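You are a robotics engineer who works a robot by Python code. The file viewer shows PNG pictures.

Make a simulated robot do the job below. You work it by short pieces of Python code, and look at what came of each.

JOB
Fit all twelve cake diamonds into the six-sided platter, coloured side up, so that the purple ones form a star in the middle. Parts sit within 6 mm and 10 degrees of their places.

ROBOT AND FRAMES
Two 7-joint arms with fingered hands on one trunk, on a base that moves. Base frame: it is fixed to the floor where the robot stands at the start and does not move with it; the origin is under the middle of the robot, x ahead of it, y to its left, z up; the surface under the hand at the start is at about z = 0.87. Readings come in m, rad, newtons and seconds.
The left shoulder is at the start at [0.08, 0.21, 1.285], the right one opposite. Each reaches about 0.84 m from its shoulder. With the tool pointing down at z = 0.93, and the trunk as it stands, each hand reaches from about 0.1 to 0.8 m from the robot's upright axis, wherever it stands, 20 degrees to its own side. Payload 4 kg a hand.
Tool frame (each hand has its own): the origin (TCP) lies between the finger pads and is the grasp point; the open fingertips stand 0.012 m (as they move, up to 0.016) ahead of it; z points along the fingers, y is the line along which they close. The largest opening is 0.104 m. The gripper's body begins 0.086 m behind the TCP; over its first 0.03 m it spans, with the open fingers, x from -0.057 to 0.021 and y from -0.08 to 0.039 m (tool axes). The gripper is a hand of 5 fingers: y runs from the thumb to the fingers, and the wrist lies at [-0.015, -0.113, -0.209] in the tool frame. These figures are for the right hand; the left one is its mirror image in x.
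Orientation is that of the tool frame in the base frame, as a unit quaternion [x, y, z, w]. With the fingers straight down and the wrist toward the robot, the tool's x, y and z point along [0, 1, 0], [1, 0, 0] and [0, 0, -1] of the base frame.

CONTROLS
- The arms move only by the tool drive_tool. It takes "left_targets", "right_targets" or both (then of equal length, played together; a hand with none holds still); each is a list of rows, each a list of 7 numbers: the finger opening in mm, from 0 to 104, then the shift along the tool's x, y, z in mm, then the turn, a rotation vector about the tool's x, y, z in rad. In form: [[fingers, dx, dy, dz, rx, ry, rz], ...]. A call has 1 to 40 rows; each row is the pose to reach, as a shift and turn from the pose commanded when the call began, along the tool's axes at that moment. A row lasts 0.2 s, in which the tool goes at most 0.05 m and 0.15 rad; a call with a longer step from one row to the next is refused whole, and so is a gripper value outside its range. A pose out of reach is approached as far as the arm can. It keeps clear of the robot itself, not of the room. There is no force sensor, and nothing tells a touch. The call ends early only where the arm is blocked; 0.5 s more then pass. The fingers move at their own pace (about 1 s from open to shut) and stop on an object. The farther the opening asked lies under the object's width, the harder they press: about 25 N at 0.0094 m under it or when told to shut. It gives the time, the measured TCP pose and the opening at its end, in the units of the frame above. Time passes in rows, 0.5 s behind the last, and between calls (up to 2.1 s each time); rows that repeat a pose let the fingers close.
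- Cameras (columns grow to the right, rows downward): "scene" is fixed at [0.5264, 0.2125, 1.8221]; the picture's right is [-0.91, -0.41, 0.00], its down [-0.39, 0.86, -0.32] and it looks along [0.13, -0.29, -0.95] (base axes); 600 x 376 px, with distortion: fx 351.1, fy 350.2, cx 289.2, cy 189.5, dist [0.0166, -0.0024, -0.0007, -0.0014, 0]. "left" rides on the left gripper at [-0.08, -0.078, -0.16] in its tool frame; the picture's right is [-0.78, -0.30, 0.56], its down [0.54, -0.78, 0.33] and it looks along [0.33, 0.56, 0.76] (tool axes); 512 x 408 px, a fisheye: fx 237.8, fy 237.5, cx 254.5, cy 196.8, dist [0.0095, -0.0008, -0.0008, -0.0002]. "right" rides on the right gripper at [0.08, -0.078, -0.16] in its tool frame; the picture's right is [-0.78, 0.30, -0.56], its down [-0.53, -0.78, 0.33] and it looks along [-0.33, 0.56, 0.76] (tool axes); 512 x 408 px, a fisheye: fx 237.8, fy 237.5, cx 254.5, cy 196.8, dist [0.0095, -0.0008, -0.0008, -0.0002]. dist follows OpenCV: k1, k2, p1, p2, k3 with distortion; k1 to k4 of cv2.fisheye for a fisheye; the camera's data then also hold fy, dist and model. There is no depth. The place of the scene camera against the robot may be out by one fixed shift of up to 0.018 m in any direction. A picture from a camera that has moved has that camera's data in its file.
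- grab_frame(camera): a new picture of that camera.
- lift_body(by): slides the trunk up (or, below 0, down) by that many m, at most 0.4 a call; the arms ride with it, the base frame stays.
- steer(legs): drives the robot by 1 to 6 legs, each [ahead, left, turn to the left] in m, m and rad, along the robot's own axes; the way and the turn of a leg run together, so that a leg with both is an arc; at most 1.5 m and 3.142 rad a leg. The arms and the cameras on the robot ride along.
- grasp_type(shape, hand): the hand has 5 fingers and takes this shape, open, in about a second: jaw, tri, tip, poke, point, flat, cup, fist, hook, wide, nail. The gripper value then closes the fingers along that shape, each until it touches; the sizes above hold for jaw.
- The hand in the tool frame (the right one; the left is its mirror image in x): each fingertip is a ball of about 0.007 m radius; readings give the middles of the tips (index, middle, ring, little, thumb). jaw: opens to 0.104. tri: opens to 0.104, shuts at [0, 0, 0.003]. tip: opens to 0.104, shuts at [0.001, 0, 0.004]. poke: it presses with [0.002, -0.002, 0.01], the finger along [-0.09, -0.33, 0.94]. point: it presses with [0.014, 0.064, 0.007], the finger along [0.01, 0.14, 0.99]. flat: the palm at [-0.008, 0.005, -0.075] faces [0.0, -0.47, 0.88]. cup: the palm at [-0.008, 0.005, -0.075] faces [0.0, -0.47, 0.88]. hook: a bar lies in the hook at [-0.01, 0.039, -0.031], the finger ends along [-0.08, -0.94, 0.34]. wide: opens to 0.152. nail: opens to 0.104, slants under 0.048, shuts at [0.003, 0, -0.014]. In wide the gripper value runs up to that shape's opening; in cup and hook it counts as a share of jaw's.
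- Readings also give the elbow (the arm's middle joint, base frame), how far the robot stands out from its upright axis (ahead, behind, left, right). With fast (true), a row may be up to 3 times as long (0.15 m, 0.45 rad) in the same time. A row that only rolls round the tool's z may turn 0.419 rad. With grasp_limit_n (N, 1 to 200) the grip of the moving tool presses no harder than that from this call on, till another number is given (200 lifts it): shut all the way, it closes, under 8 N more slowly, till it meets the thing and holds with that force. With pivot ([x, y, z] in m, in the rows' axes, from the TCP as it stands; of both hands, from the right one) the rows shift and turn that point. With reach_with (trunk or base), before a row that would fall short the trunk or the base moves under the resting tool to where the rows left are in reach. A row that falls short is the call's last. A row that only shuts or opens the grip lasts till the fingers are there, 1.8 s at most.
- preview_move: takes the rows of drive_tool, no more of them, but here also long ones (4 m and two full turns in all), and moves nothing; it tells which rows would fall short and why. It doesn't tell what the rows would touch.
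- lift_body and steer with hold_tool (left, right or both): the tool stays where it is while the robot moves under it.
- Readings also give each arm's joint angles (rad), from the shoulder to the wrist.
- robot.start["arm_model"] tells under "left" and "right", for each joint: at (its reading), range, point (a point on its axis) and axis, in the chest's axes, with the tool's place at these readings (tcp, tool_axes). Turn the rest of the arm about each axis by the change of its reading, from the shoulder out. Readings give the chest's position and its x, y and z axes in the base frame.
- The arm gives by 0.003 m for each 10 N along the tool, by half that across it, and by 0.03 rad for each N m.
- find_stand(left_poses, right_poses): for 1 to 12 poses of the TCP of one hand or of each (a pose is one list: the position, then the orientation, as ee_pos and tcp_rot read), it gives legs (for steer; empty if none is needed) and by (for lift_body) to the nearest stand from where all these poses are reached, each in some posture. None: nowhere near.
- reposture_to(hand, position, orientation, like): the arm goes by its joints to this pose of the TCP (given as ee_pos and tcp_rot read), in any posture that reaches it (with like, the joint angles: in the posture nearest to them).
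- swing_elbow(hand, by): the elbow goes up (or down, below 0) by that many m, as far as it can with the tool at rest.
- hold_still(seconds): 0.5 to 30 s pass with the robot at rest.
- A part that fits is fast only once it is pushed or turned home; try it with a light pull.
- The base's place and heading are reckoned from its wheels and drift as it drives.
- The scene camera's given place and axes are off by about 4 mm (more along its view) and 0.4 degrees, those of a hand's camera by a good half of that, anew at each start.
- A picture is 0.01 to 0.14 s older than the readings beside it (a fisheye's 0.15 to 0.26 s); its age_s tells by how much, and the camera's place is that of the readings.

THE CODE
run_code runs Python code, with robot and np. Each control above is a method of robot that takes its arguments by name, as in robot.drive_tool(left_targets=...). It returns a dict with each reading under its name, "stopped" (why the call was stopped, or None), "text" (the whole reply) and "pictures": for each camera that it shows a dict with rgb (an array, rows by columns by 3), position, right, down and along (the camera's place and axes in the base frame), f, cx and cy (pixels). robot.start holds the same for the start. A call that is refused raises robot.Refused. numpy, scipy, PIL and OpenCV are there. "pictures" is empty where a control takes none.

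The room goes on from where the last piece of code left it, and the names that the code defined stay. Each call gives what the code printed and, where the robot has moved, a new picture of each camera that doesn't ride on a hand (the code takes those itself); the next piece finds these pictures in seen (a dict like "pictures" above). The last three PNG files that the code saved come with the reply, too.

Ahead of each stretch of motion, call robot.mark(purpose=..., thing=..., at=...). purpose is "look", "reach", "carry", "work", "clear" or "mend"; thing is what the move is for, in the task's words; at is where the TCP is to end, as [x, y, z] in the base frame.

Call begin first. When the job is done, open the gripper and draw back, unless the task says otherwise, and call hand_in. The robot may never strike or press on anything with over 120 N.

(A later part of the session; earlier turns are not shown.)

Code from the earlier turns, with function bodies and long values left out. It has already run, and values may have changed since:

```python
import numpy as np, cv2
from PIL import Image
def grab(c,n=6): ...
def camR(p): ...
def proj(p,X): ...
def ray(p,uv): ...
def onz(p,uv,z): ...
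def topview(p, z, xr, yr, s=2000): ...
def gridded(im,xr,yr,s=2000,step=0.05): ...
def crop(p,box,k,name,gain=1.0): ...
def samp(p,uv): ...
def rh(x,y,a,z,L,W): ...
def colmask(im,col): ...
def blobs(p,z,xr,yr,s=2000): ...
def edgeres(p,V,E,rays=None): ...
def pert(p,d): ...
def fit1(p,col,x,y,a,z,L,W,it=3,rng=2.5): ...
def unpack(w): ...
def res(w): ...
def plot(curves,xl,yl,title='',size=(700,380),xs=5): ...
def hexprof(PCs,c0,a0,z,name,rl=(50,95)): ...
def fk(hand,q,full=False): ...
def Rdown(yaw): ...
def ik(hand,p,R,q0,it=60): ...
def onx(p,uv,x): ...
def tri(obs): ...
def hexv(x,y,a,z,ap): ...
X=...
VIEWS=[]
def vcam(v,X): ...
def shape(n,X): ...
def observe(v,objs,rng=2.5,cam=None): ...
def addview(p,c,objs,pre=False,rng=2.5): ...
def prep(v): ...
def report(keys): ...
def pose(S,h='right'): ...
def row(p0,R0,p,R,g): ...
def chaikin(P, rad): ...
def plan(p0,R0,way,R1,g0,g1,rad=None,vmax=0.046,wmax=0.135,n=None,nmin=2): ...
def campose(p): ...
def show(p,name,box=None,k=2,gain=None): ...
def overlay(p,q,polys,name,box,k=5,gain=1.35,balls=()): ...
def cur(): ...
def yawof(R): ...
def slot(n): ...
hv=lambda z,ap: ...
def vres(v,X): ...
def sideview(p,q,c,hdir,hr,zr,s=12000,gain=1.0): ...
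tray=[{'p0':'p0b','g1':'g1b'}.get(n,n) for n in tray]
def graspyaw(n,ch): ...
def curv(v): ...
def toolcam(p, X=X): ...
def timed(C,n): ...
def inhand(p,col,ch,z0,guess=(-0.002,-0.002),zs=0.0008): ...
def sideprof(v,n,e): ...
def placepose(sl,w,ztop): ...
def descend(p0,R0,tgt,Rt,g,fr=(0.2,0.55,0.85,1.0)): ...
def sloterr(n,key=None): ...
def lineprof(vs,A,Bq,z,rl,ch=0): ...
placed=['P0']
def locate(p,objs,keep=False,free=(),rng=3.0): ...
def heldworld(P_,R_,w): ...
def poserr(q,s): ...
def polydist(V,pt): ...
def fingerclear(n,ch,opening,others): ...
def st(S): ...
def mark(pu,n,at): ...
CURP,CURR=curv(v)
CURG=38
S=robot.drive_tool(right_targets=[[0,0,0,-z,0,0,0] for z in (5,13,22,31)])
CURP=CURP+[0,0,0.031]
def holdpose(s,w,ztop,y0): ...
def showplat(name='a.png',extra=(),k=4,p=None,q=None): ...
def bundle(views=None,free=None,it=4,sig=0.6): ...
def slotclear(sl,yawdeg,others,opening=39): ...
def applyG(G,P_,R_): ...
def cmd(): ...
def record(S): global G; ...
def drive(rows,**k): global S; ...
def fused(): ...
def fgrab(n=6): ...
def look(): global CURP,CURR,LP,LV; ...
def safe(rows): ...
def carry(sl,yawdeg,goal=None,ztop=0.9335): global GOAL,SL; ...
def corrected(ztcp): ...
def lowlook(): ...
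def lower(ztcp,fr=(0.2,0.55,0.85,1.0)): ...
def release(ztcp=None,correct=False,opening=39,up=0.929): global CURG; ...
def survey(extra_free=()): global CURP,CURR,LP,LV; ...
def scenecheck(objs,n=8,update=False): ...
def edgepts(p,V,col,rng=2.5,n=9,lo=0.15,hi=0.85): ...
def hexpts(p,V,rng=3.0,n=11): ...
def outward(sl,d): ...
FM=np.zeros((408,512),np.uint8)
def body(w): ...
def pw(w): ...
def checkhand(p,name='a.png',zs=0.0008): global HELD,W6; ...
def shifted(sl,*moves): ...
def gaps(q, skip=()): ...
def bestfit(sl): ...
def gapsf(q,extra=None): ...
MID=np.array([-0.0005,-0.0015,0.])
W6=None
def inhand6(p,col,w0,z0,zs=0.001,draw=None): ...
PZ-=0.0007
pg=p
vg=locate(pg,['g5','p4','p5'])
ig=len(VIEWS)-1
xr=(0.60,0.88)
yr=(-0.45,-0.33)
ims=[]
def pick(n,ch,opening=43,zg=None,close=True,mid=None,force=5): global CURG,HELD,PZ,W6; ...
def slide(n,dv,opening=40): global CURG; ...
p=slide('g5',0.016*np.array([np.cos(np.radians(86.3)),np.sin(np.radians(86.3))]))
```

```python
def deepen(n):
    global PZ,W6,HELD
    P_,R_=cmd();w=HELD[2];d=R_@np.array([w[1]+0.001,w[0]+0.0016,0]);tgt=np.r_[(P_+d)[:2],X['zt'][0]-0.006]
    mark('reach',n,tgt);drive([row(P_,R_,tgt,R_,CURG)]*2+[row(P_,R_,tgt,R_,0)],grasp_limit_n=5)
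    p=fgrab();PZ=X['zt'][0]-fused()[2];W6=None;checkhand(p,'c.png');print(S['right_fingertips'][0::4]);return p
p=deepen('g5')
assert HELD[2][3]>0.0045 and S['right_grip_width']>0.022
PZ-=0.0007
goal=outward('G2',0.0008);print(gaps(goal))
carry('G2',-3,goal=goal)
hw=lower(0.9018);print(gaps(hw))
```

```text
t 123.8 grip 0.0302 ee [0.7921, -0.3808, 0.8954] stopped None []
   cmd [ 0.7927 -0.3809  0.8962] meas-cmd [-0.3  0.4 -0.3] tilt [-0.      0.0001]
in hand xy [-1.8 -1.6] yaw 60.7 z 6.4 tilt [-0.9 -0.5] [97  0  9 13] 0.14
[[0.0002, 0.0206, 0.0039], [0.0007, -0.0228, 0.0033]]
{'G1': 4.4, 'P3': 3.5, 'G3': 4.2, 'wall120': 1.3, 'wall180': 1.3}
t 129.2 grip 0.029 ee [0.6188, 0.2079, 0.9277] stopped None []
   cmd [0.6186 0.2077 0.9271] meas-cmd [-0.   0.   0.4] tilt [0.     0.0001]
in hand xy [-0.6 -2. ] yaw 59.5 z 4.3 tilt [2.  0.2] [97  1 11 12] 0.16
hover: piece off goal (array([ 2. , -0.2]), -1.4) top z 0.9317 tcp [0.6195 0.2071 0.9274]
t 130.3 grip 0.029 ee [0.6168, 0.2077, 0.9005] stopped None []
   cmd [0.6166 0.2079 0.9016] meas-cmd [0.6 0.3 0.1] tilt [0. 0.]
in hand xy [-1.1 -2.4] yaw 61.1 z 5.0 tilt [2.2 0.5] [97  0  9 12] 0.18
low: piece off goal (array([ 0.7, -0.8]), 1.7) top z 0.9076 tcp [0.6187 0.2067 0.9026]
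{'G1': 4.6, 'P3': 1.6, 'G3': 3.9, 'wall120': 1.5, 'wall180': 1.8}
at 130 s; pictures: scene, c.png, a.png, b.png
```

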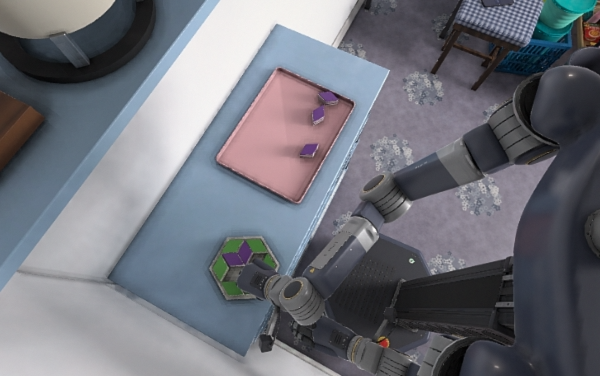

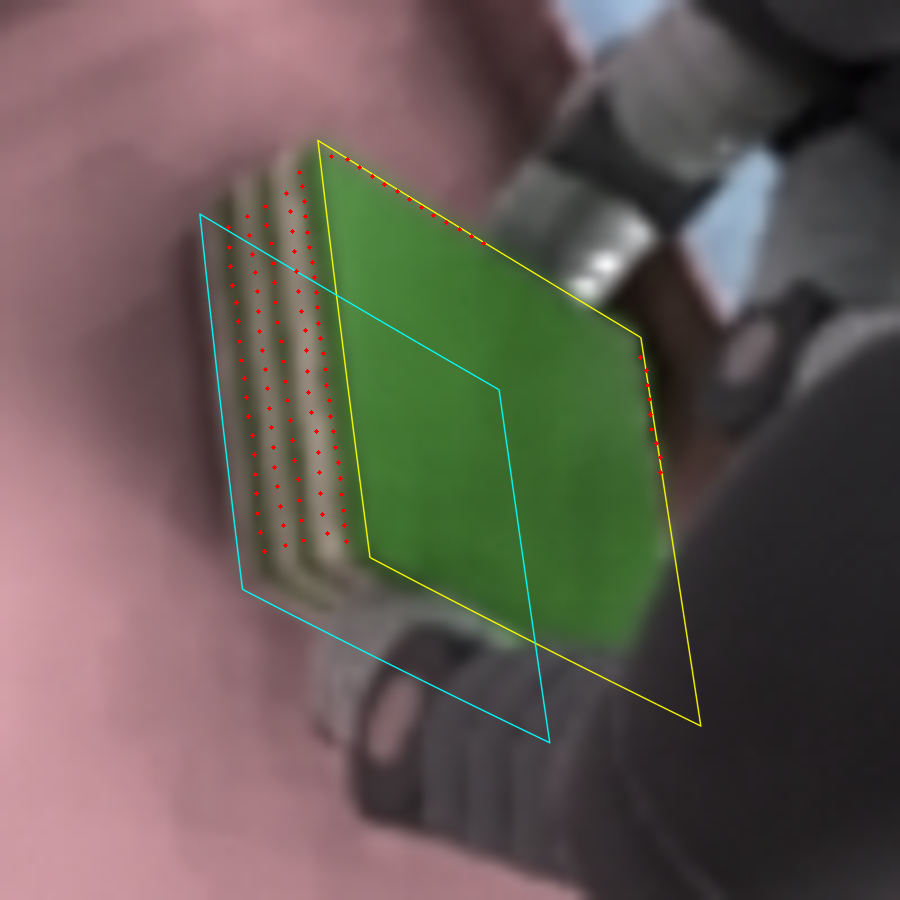

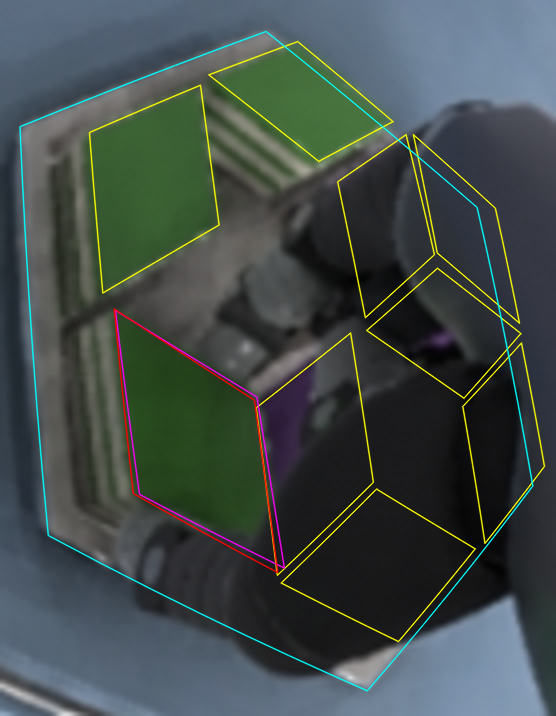

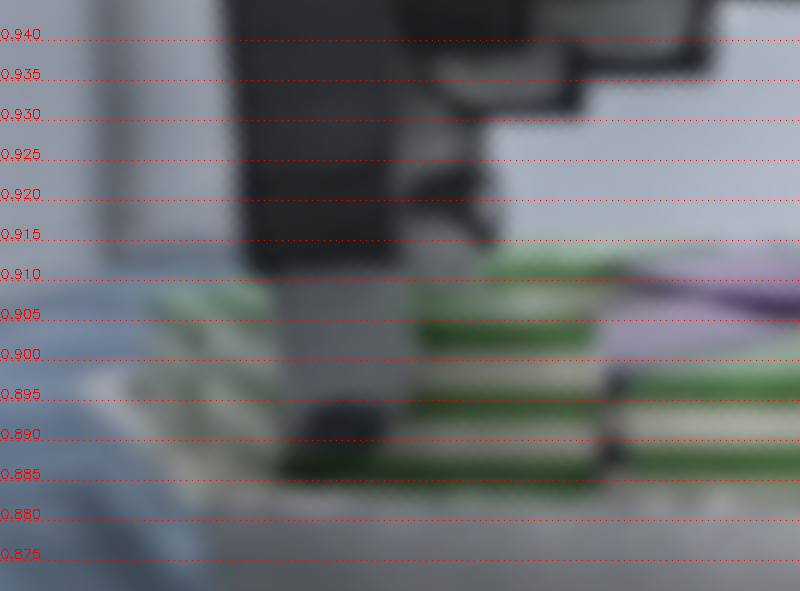

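```python
release(0.9020,correct=True)
for n in placed: print(n,gaps(X[n],[n]))
for sl in ('P4','P1','P2'):
    g=bestfit(sl);print(sl,poserr(g,slot(sl)),gaps(g))
```

```text
t 132.8 grip 0.038 ee [0.6157, 0.2078, 0.929] stopped None []
   cmd [0.6159 0.2087 0.929 ] meas-cmd [ 0.7 -0.3  0.5] tilt [-0.      0.0001]
P0 (array([ 0.5, -3. ]), 2.1) [0 0 0 0] None
G1 (array([-0.4, -0.1]), 0.9) [5 6 9 9] 0.77
G0 (array([0.3, 1.5]), 0.5) [9 5 9 9] 0.28
P3 (array([-1.1, -1. ]), -0.3) [4 5 9 8] 0.78
G3 (array([-0.6, -0. ]), 0.1) [0 0 0 0] None
G4 (array([-1.6, -1.1]), -0.3) [0 0 0 0] None
G5 (array([ 0.9, -1.8]), -1.2) [0 0 0 0] None
P5 (array([-0.6, -3. ]), 1.1) [0 0 0 0] None
G2 (array([-0.2, -0.3]), 1.1) [8 5 9 3] 0.42
view corr [ 0.0006 -0.0001 -0.      0.     -0.0002 -0.    ] plat rms 0.23 16
P0 {'G0': 5.5, 'P3': 6.1, 'G5': 1.3, 'P5': 2.7, 'wall0': 2.6}
G1 {'G0': 4.2, 'G2': 4.2, 'wall60': 1.8, 'wall120': 1.8}
G0 {'P0': 5.5, 'G1': 4.2, 'wall0': 1.6, 'wall60': 0.6}
P3 {'P0': 6.1, 'G3': 1.6, 'P5': 5.7, 'G2': 2.0, 'wall180': 2.2}
G3 {'P3': 1.6, 'G4': 4.2, 'G2': 3.8, 'wall180': 1.3, 'wall240': 1.7}
G4 {'G3': 4.2, 'G5': 5.8, 'P5': 1.4, 'wall240': 0.2, 'wall300': 1.6}
G5 {'P0': 1.3, 'G4': 5.8, 'P5': 3.0, 'wall0': 0.4, 'wall300': -0.2}
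P5 {'P0': 2.7, 'P3': 5.7, 'G4': 1.4, 'G5': 3.0, 'wall300': 0.9}
G2 {'G1': 4.2, 'P3': 2.0, 'G3': 3.8, 'wall120': 1.7, 'wall180': 1.7}
P4 (array([-0.5, -0.2]), -0.0) {'P0': 5.0, 'P3': 2.0, 'G3': 2.7, 'G4': 2.7, 'P5': 2.0, 'wall240': 2.8}
P1 (array([-0.7, -1.2]), 0.7) {'P0': 4.7, 'G1': 3.5, 'G0': 3.5, 'P3': 4.6, 'P5': 6.0, 'wall60': 4.6}
P2 (array([ 0.8, -1.2]), 0.8) {'P0': 6.3, 'G1': 2.9, 'P3': 3.4, 'P5': 5.9, 'G2': 3.7, 'wall120': 4.7}
at 133 s; pictures: scene, a.png
```

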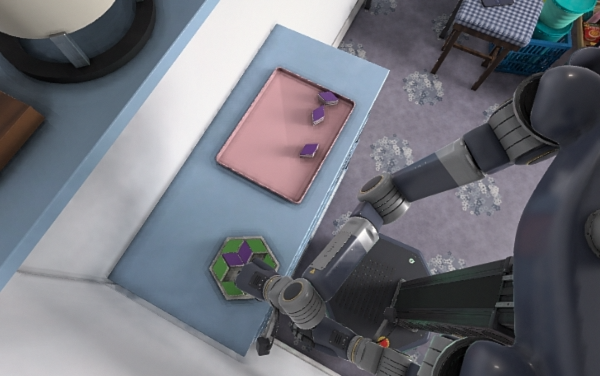

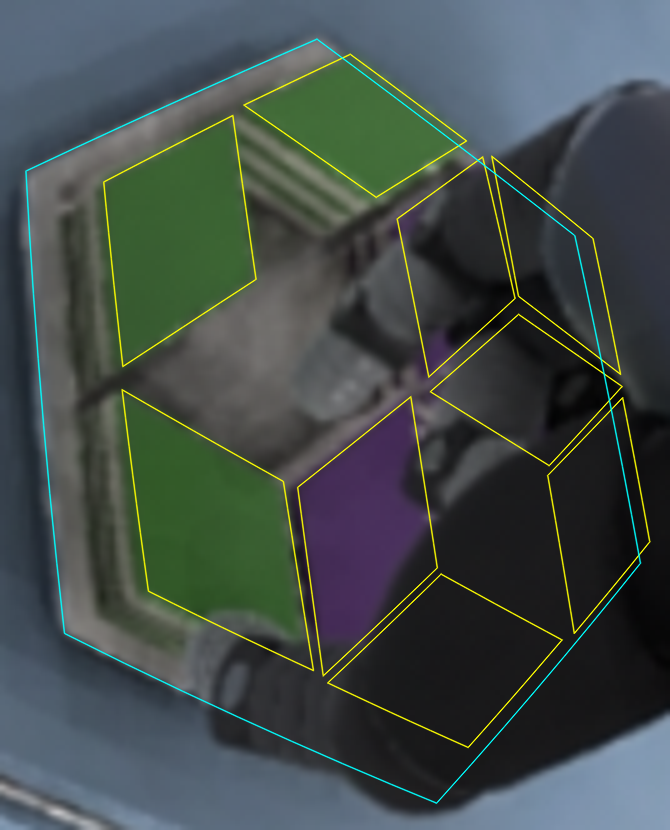

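```python
p=pick('p3',-1,mid=np.array([-0.0005,-0.0015,0]))
assert HELD[2][3]>0.0047 and S['right_grip_width']>0.022
PZ-=0.0007
def hoverreport():
    checkhand(LP,'c.png')
    hw,hz=heldworld(CURP,CURR,HELD[2]);print(gaps(hw),np.round(X[LV['id']],4),{n:round(float(np.sqrt(np.mean(r**2))),2) for n,r in vres(LV,X).items()})
    showplat(extra=[(rh(*hw,0.9028,*X['LW']),(255,0,255))],k=5)
    pl_=grab('left',5);Image.fromarray(sideview(pl_,vcam({'p':pl_,'c':'left'},X),CURP,np.array([0,-1.]),(-0.05,0.05),(0.886,0.955),9000)).save('b.png')
carry('P4',-3,goal=bestfit('P4'),ztop=0.9335)
hoverreport()
```

```text
t 137.8 grip 0.0269 ee [0.6483, -0.1957, 0.8957] stopped None []
   cmd [ 0.6499 -0.197   0.8962] meas-cmd [-0.3  1.  -0.6] tilt [0.0001 0.0001]
in hand xy [-1.2 -1.5] yaw 60.5 z 5.1 tilt [0.5 0.4] [97  2 10 13] 0.19
[[-0.0003, 0.0211, 0.0044], [0.0, -0.0233, 0.0028]]
t 141.7 grip 0.0281 ee [0.6494, 0.1442, 0.9283] stopped None []
   cmd [0.6498 0.1447 0.9284] meas-cmd [-0.2  0.2 -0. ] tilt [0. 0.]
in hand xy [-0.6 -0.8] yaw 58.3 z 4.9 tilt [0.9 0.8] [97  7 11  3] 0.34
hover: piece off goal (array([2.6, 0.4]), -1.8) top z 0.9335 tcp [0.6518 0.1444 0.9287]
in hand xy [-0.6 -0.8] yaw 58.3 z 4.9 tilt [0.9 0.8] [97  7 11  3] 0.34
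{'P0': 1.7, 'P3': 2.8, 'G3': 4.4, 'G4': 2.1, 'P5': -1.3, 'wall240': 4.6} [ 0.0019 -0.0005  0.0002 -0.0003 -0.001   0.0013] {'plat': 0.45, 'P0': 0.43, 'G1': 0.66, 'G0': 0.24, 'P3': 0.34, 'G3': 0.38, 'G4': 0.69, 'G5': 0.51, 'G2': 0.39}
at 142 s; pictures: scene, c.png, a.png, b.png
```

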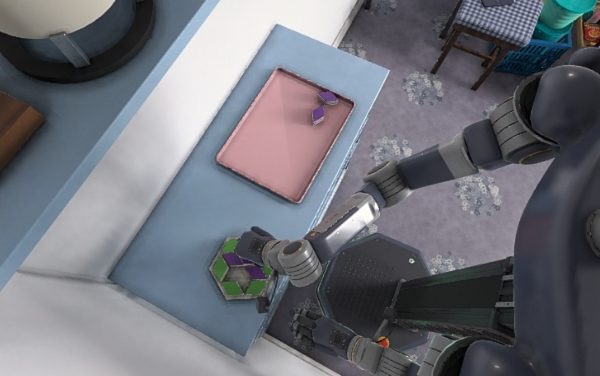

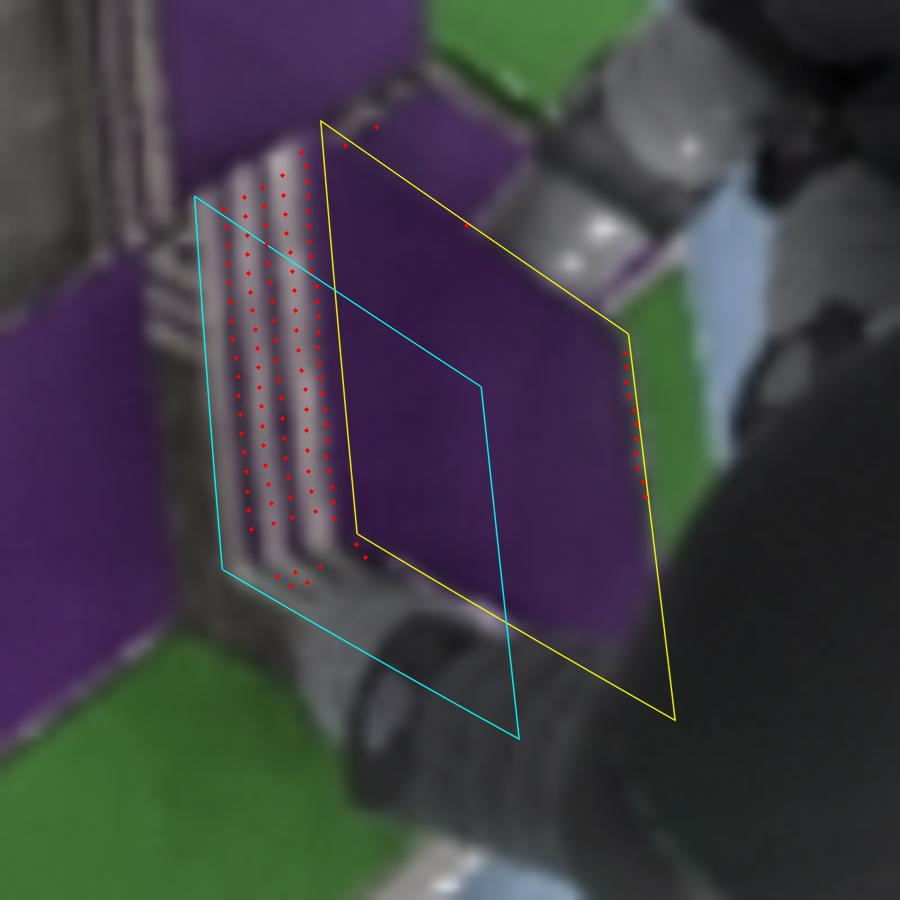

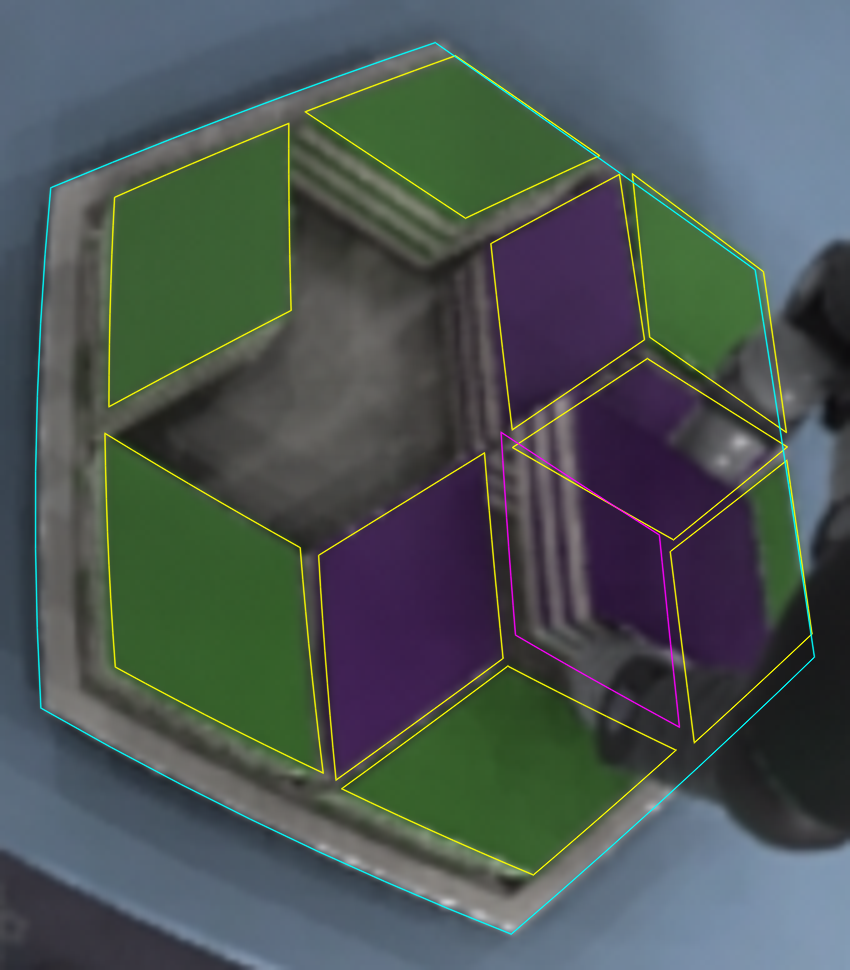

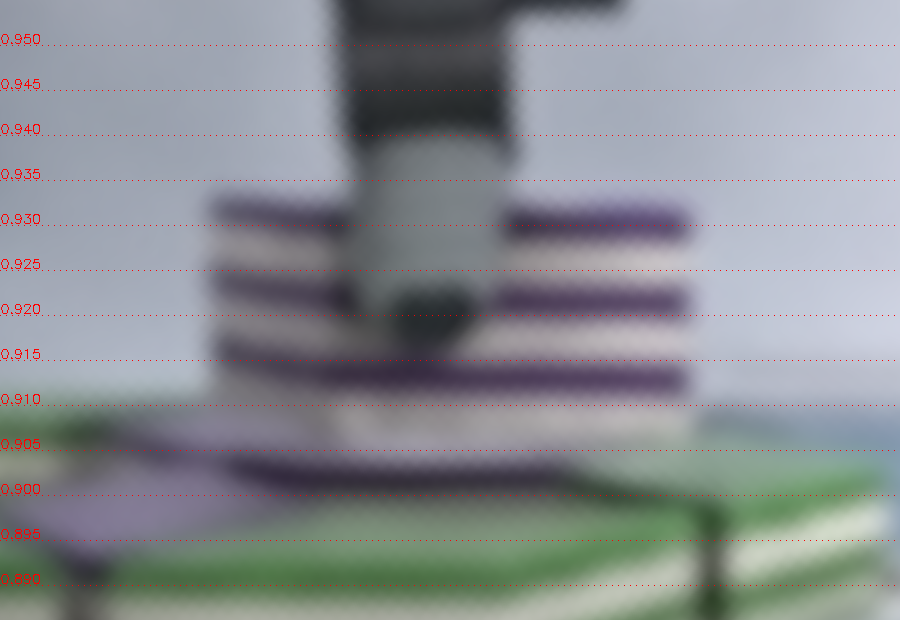

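```python
_edgepts=edgepts
def faint(p,V,e,fs,rng=3.0):
    A,Bq=V[e],V[(e+1)%4];out=[];ts=np.arange(-rng,rng+.01,0.1);cu=proj(p,V.mean(0))
    for f in fs:
        U=proj(p,A+(Bq-A)*(f+np.linspace(-.05,.05,7))[:,None]);t=U[-1]-U[0];t/=np.linalg.norm(t);nn=np.array([t[1],-t[0]])
        if nn@(U[3]-cu)<0: nn=-nn
        pr=samp(p,U[:,None,:]+ts[None,:,None]*nn).mean(0);d=np.linalg.norm(pr-pr[:6].mean(0),axis=1);dm=d[-8:].mean()
        if dm<7 or d.max()>1.6*dm: continue
        j=np.nonzero(d>=dm/2)[0][0]
        if 8<j<len(d)-8: out.append((e,U[3]+ts[j]*nn))
    return out
def edgepts(p,V,col,rng=2.5,n=9,lo=0.15,hi=0.85):
    E=_edgepts(p,V,col,rng,n,lo,hi)
    if n==25 and col=='P':   # held piece: its far edges may lie against another purple one
        for e in range(4):
            if (p['position']-V[e])@np.cross(V[(e+1)%4]-V[e],[0,0,1.])>0: continue
            ok=lambda u:not FM[int(round(u[1])),int(round(u[0]))]
            if sum(1 for a in E if a[0]==e and ok(a[1]))<5:
                E=[a for a in E if a[0]!=e]+faint(p,V,e,np.linspace(0.1,0.9,22))
    return E
checkhand(LP,'c.png');hw,hz=heldworld(CURP,CURR,HELD[2]);print(poserr(hw,GOAL),gaps(hw))
```

```text
in hand xy [-0.6 -0.9] yaw 58.6 z 4.7 tilt [0.9 0.5] [97  6 11 11] 0.17
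(array([2.6, 0.3]), -1.5) {'P0': 1.8, 'P3': 3.0, 'G3': 4.5, 'G4': 2.0, 'P5': -1.2, 'wall240': 4.5}
at 142 s; pictures: c.png
```

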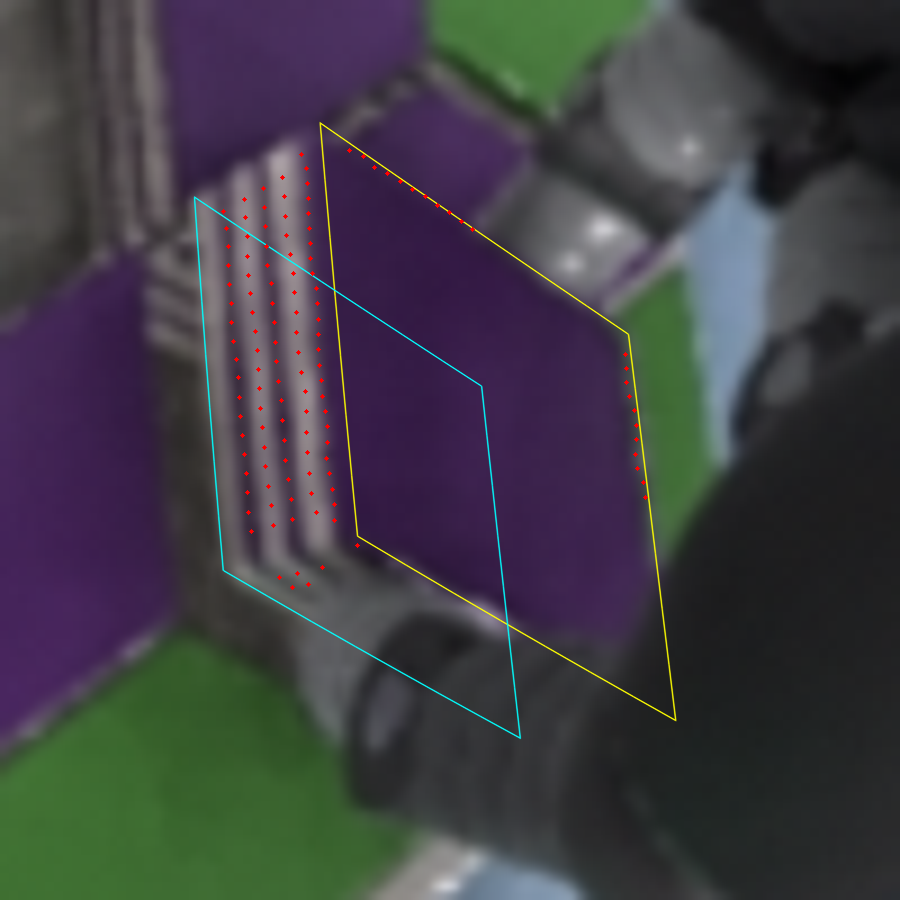

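```python
w_before=W6.copy()
hw=lower(0.9138,fr=(0.02,0.15,0.45,0.8,1.0));print(gaps(hw),pw(W6-w_before))
```

```text
t 143.0 grip 0.0281 ee [0.6465, 0.1436, 0.9126] stopped None []
   cmd [0.6471 0.1444 0.9135] meas-cmd [ 0.  -0.2 -1.4] tilt [ 0. -0.]
in hand xy [-0.6 -1.4] yaw 61.5 z 5.0 tilt [0.7 0.3] [90  2 10  9] 0.2
low: piece off goal (array([-0.5, -1.1]), 2.6) top z 0.9192 tcp [0.6486 0.1435 0.9142]
{'P0': 6.7, 'P3': 1.5, 'G3': 2.1, 'G4': 0.7, 'P5': 2.8, 'wall240': 1.7} xy [ 0.  -0.4] yaw 2.9 z 0.3 tilt [-0.2 -0.2]
at 143 s; pictures: scene, a.png, b.png
```

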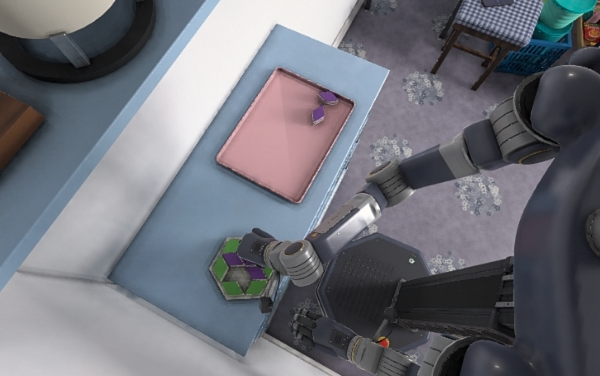

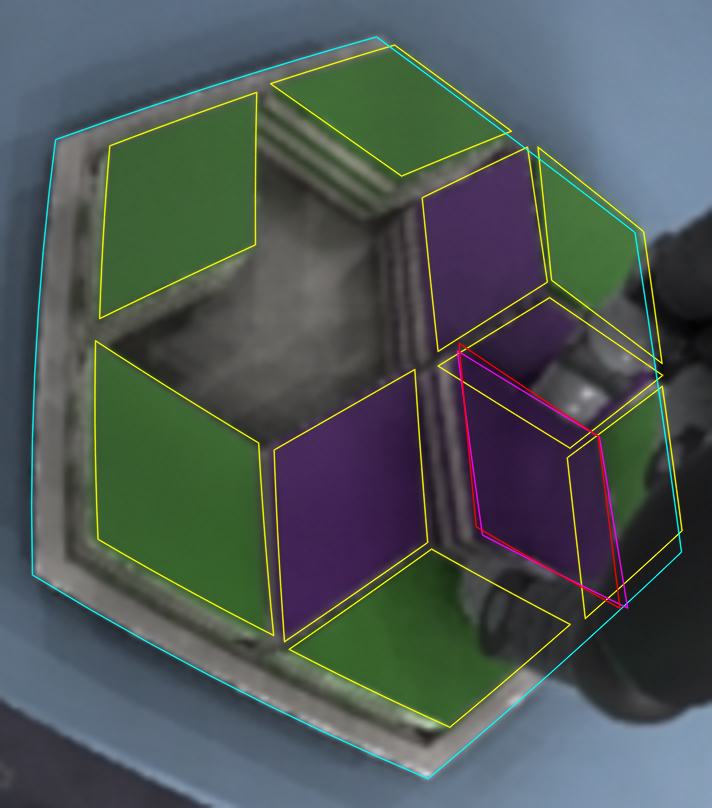

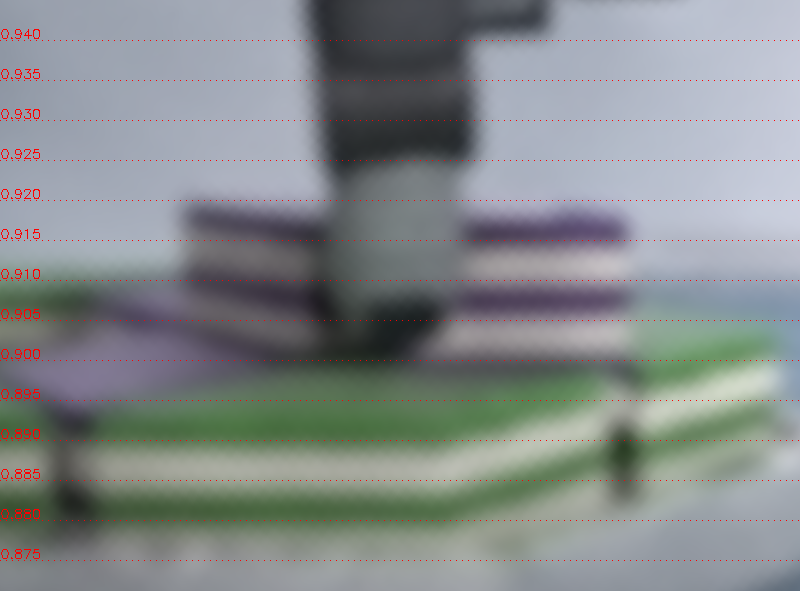

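```python
GOAL=hw.copy()
release(opening=38)
def sideall(name='b.png'):
    pl_=grab('left',6);Image.fromarray(sideview(pl_,vcam({'p':pl_,'c':'left'},X),np.r_[X['plat'][:2],0],np.array([0,-1.]),(-0.11,0.11),(0.861,0.935),6000)).save(name)
sideall()
for sl in ('P1','P2'):
    g=bestfit(sl);print(sl,poserr(g,slot(sl)),gaps(g))
print(fingerclear('p4',1,43,tray))
```

```text
t 144.9 grip 0.0376 ee [0.6474, 0.1446, 0.9295] stopped None []
   cmd [0.6471 0.1444 0.929 ] meas-cmd [ 0.3  0.6 -0.5] tilt [-0.     -0.0001]
P0 (array([-0.4, -2.4]), 2.2) [9 9 3 9] 0.47
G1 (array([-0.3,  0.5]), 0.3) [9 6 9 9] 0.31
G0 (array([-0.7,  1.9]), -0.2) [9 9 9 9] 0.24
P3 (array([-1.1, -0.3]), 0.1) [9 7 6 9] 0.36
G3 (array([-0.6,  0.5]), 0.7) [4 9 9 5] 0.43
G4 (array([-0.9, -1.1]), 0.1) [9 8 7 8] 1.21
G5 (array([ 0.2, -2.1]), 0.4) [9 4 2 9] 0.55
P5 (array([ 0.3, -3.5]), 1.7) [2 3 2 3] 0.87
G2 (array([-0.7,  0.6]), 0.2) [9 8 9 9] 0.2
P4 (array([-0.3, -0.8]), 0.7) [6 4 7 0] 0.26
view corr [ 0.0014 -0.0007 -0.0001 -0.0005 -0.0007 -0.    ] plat rms 0.45 38
P1 (array([-1.4, -0.2]), 0.0) {'P0': 4.8, 'G1': 2.8, 'G0': 3.2, 'P3': 3.7, 'P4': 3.2, 'wall60': 4.2}
P2 (array([ 0.9, -0.7]), 0.5) {'P0': 5.8, 'G1': 3.0, 'P3': 3.4, 'P5': 6.4, 'G2': 4.0, 'P4': 4.8, 'wall120': 4.3}
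(-33, [(32.5, 'p5'), (57.8, 'p5')])
at 145 s; pictures: scene, a.png, b.png
```

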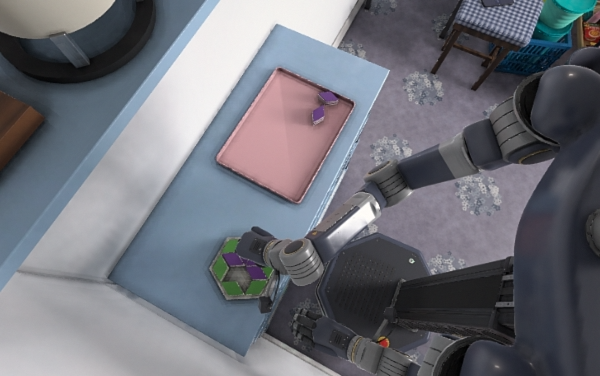

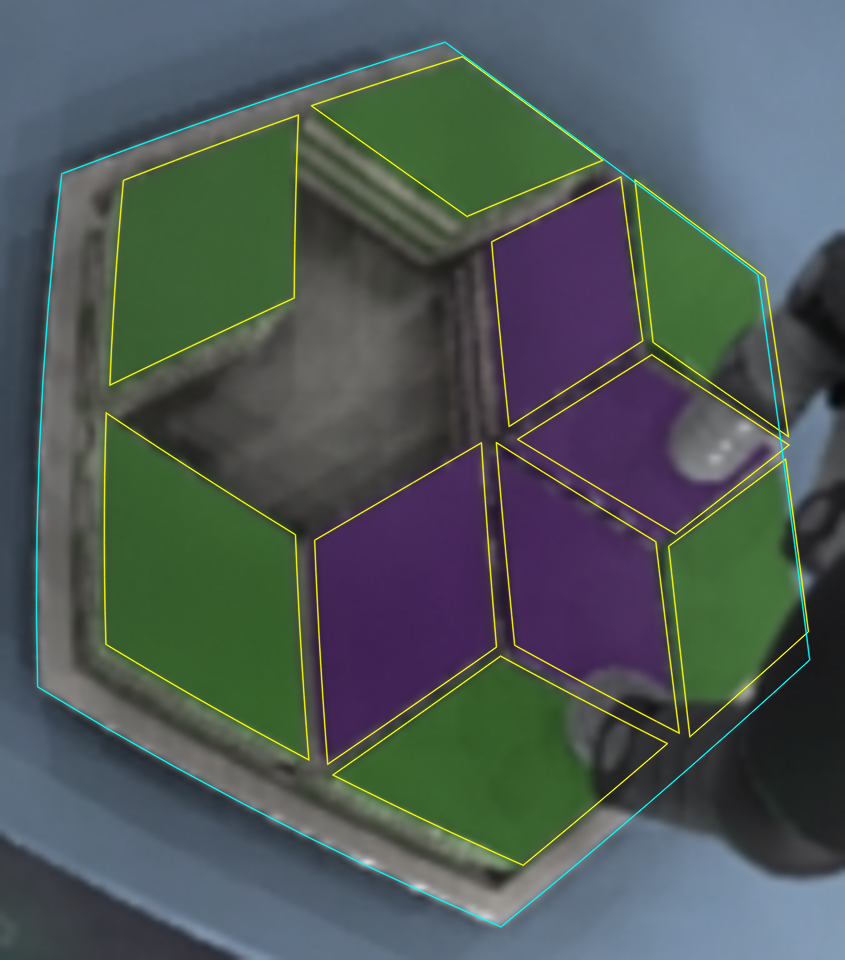

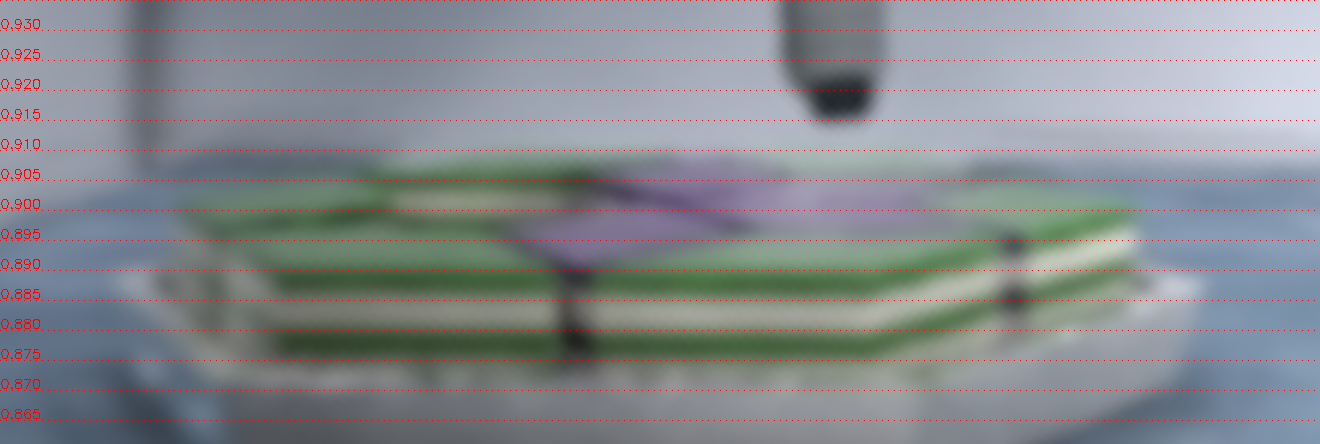

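```python
p=pick('p4',1,mid=np.array([0.0003,-0.0015,0]))
assert HELD[2][3]>0.0047 and S['right_grip_width']>0.022
pg=p;PZ-=0.0007
g=bestfit('P2');a=X['plat'][2]+np.radians(150);g[:2]+=0.0018*np.array([np.cos(a),np.sin(a)]);print(poserr(g,slot('P2')),gaps(g))
carry('P2',-3,goal=g,ztop=0.9335)
hoverreport()
```

```text
t 150.1 grip 0.0283 ee [0.6676, -0.3158, 0.8964] stopped None []
   cmd [ 0.671  -0.3165  0.8963] meas-cmd [-1.8  0.5  0.6] tilt [-0.0001 -0.    ]
in hand xy [-1.3 -1.1] yaw -59.0 z 5.3 tilt [ 0.5 -0. ] [ 5 24 54  7] 0.12
[[0.0, 0.0204, 0.0031], [-0.0003, -0.024, 0.0031]]
(array([-0.6,  0.3]), 0.5) {'G1': 3.0, 'P3': 3.4, 'P5': 6.5, 'G2': 2.5, 'P4': 4.9, 'wall120': 2.8}
t 154.9 grip 0.0289 ee [0.6521, 0.2046, 0.9285] stopped None []
   cmd [0.6528 0.2048 0.9283] meas-cmd [-0.8  0.5  0.8] tilt [-0.      0.0001]
in hand xy [-1.2 -1. ] yaw -59.2 z 4.3 tilt [2.3 1.4] [ 5 25 56  8] 0.35
hover: piece off goal (array([0.9, 1.3]), -0.5) top z 0.9321 tcp [0.6539 0.2054 0.9277]
in hand xy [-1.2 -1. ] yaw -59.2 z 4.3 tilt [2.2 1.5] [ 5 25 57  8] 0.35
{'G1': 1.2, 'P3': 4.8, 'G2': 3.6, 'P4': 6.1, 'wall120': 2.0} [ 0.0016  0.0003 -0.0009  0.0004  0.0004  0.0005] {'plat': 0.29, 'G1': 0.68, 'G0': 0.53, 'P3': 0.54, 'G3': 0.55, 'G2': 0.59}
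at 155 s; pictures: scene, c.png, a.png, b.png
```

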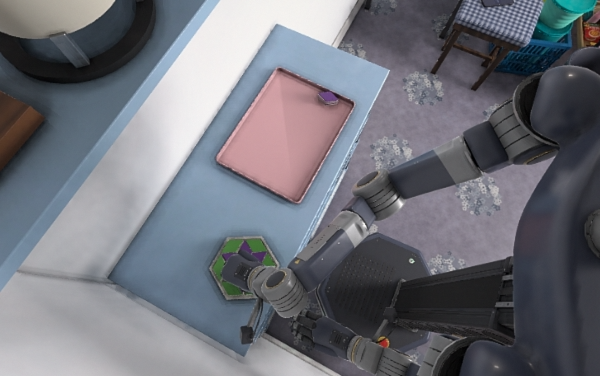

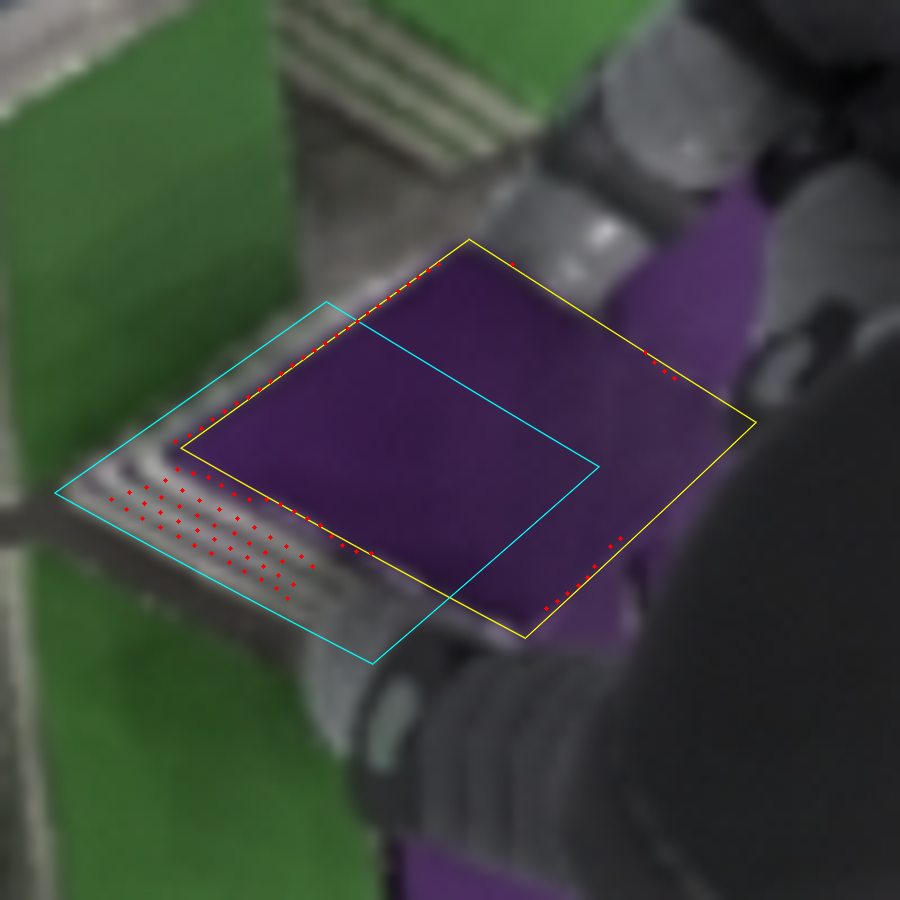

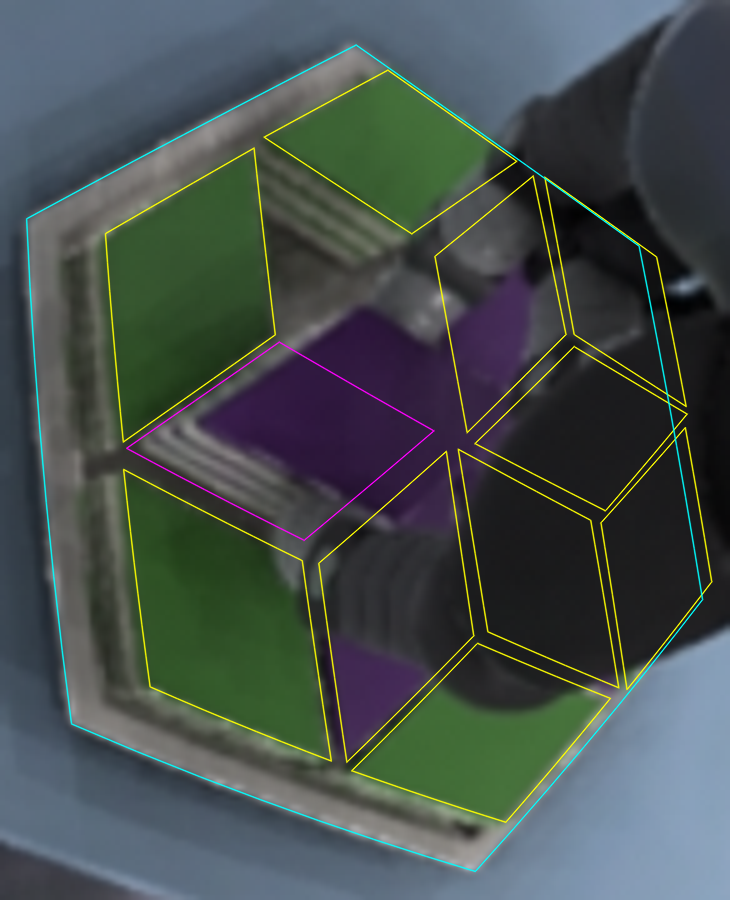

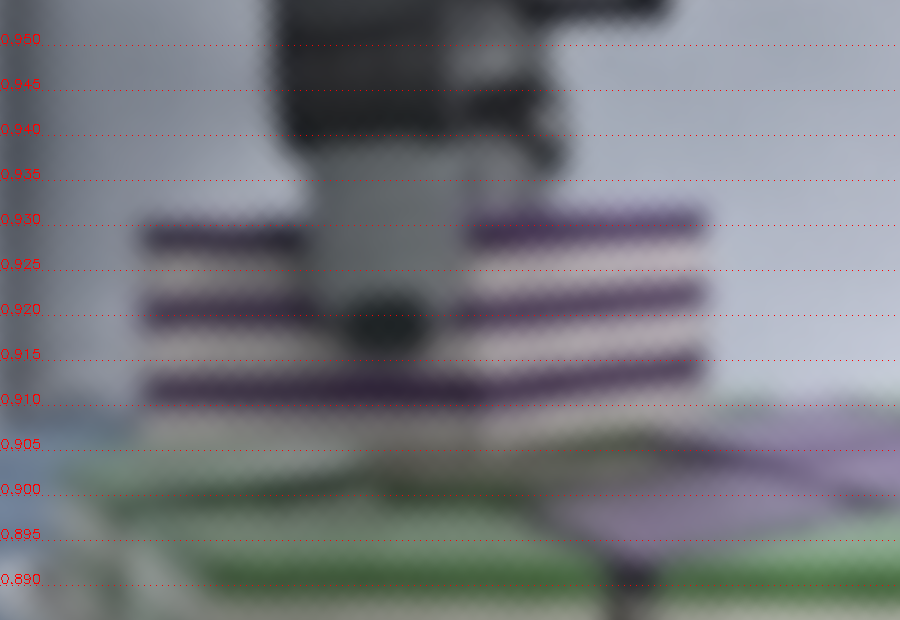

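```python
w_before=W6.copy()
hw=lower(0.9133,fr=(0.03,0.25,0.7,1.0));print(gaps(hw),pw(W6-w_before))
```

```text
t 156.1 grip 0.0289 ee [0.6503, 0.2036, 0.9127] stopped None []
   cmd [0.6519 0.2035 0.9138] meas-cmd [ 0.1  0.8 -0.7] tilt [-0.0001 -0.    ]
in hand xy [-1.1 -1.2] yaw -59.5 z 4.9 tilt [-0.4  2.2] [ 6 25 50  0] 0.38
low: piece off goal (array([ 0.3, -1.4]), 0.1) top z 0.9185 tcp [0.6535 0.2036 0.9136]
{'P0': 5.9, 'G1': 4.0, 'P3': 2.4, 'P5': 5.5, 'G2': 2.8, 'P4': 3.9, 'wall120': 4.2} xy [ 0.1 -0.2] yaw -0.3 z 0.6 tilt [-2.6  0.6]
at 156 s; pictures: scene, a.png, b.png
```

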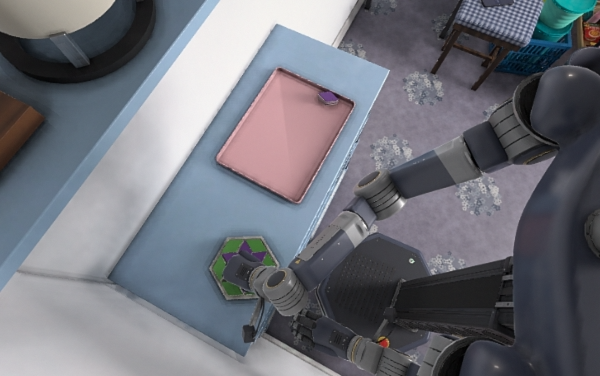

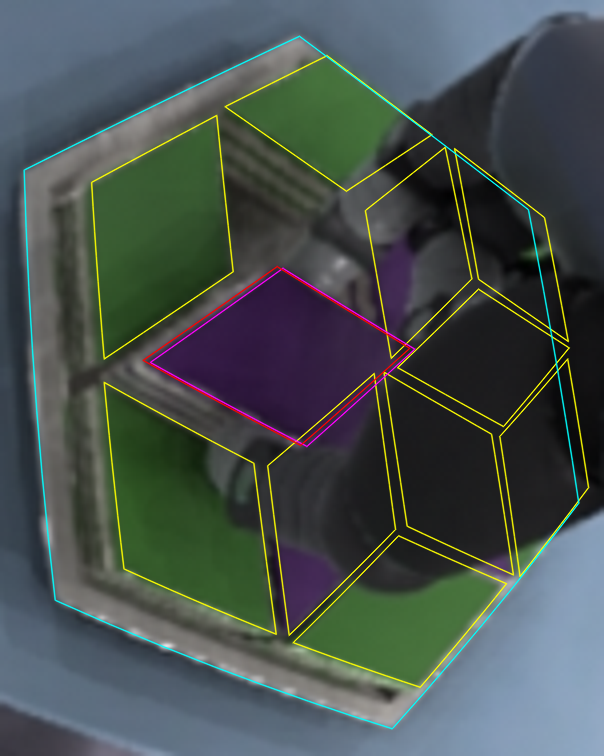

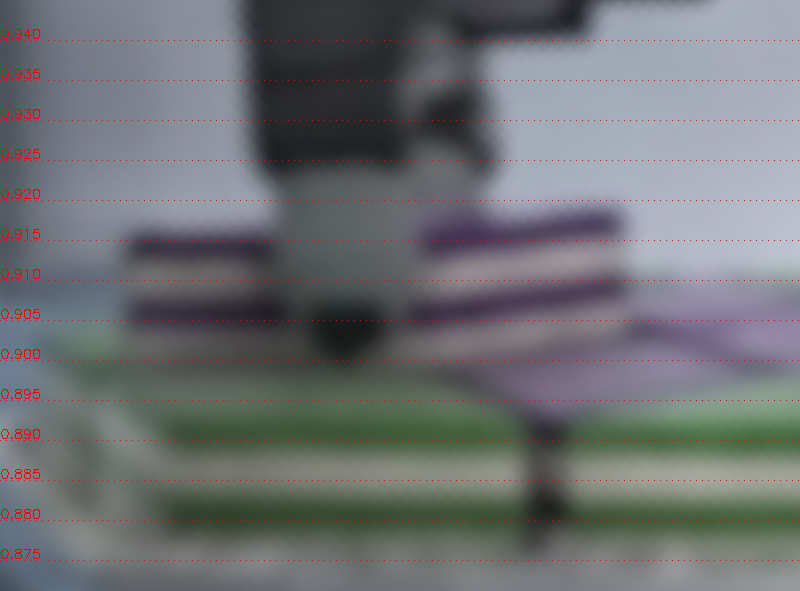

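```python
GOAL=hw.copy()
release(opening=38)
sideall()
g=bestfit('P1');print(poserr(g,slot('P1')),gaps(g))
# the last diamond and the rim, from the view taken at the previous pick
vg=locate(pg,['p5'],free=['p5']);print(X['p5'],np.degrees(X['p5'][2]),len(vg['o'].get('p5',[])))
overlay(pg,vcam(vg,X),[(shape('p5',X),(255,255,0))],'c.png',(150,120,400,370),4)
```

```text
t 158.0 grip 0.0374 ee [0.6519, 0.2033, 0.9284] stopped None []
   cmd [0.6519 0.2035 0.929 ] meas-cmd [-0.2  0.5 -0. ] tilt [-0.0001 -0.    ]
P0 (array([ 1.8, -1.5]), 3.3) [0 5 4 1] 0.87
G1 (array([-0.3, -0. ]), 1.2) [9 7 8 9] 0.43
G0 (array([0.4, 1.5]), 0.2) [9 4 8 8] 0.58
P3 (array([-1.4, -1.3]), -1.6) [5 4 0 4] 0.34
G3 (array([-0.6, -0. ]), 1.2) [1 7 9 9] 0.44
G4 (array([-0.9, -1.1]), 0.1) [0 0 0 0] None
G5 (array([ 0.2, -2.1]), 0.4) [0 0 0 0] None
P5 (array([ 0.3, -3.5]), 1.7) [0 0 0 0] None
G2 (array([-0.2,  0. ]), 0.5) [7 9 9 9] 0.35
P4 (array([-0.3, -0.8]), 0.7) [0 0 0 0] None
P2 (array([-0.6, -2.5]), 0.1) [8 9 9 1] 0.58
view corr [ 0.001  -0.001  -0.0002 -0.0003 -0.0004 -0.    ] plat rms 0.32 26
(array([ 0.1, -0.9]), 0.5) {'P0': 3.7, 'G1': 3.5, 'G0': 2.8, 'P3': 5.8, 'P5': 6.8, 'P4': 3.6, 'P2': 3.2, 'wall60': 4.0}
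[ 0.66547444 -0.38110141  0.08657961] 4.960646369916245 0
at 158 s; pictures: scene, a.png, b.png, c.png
```

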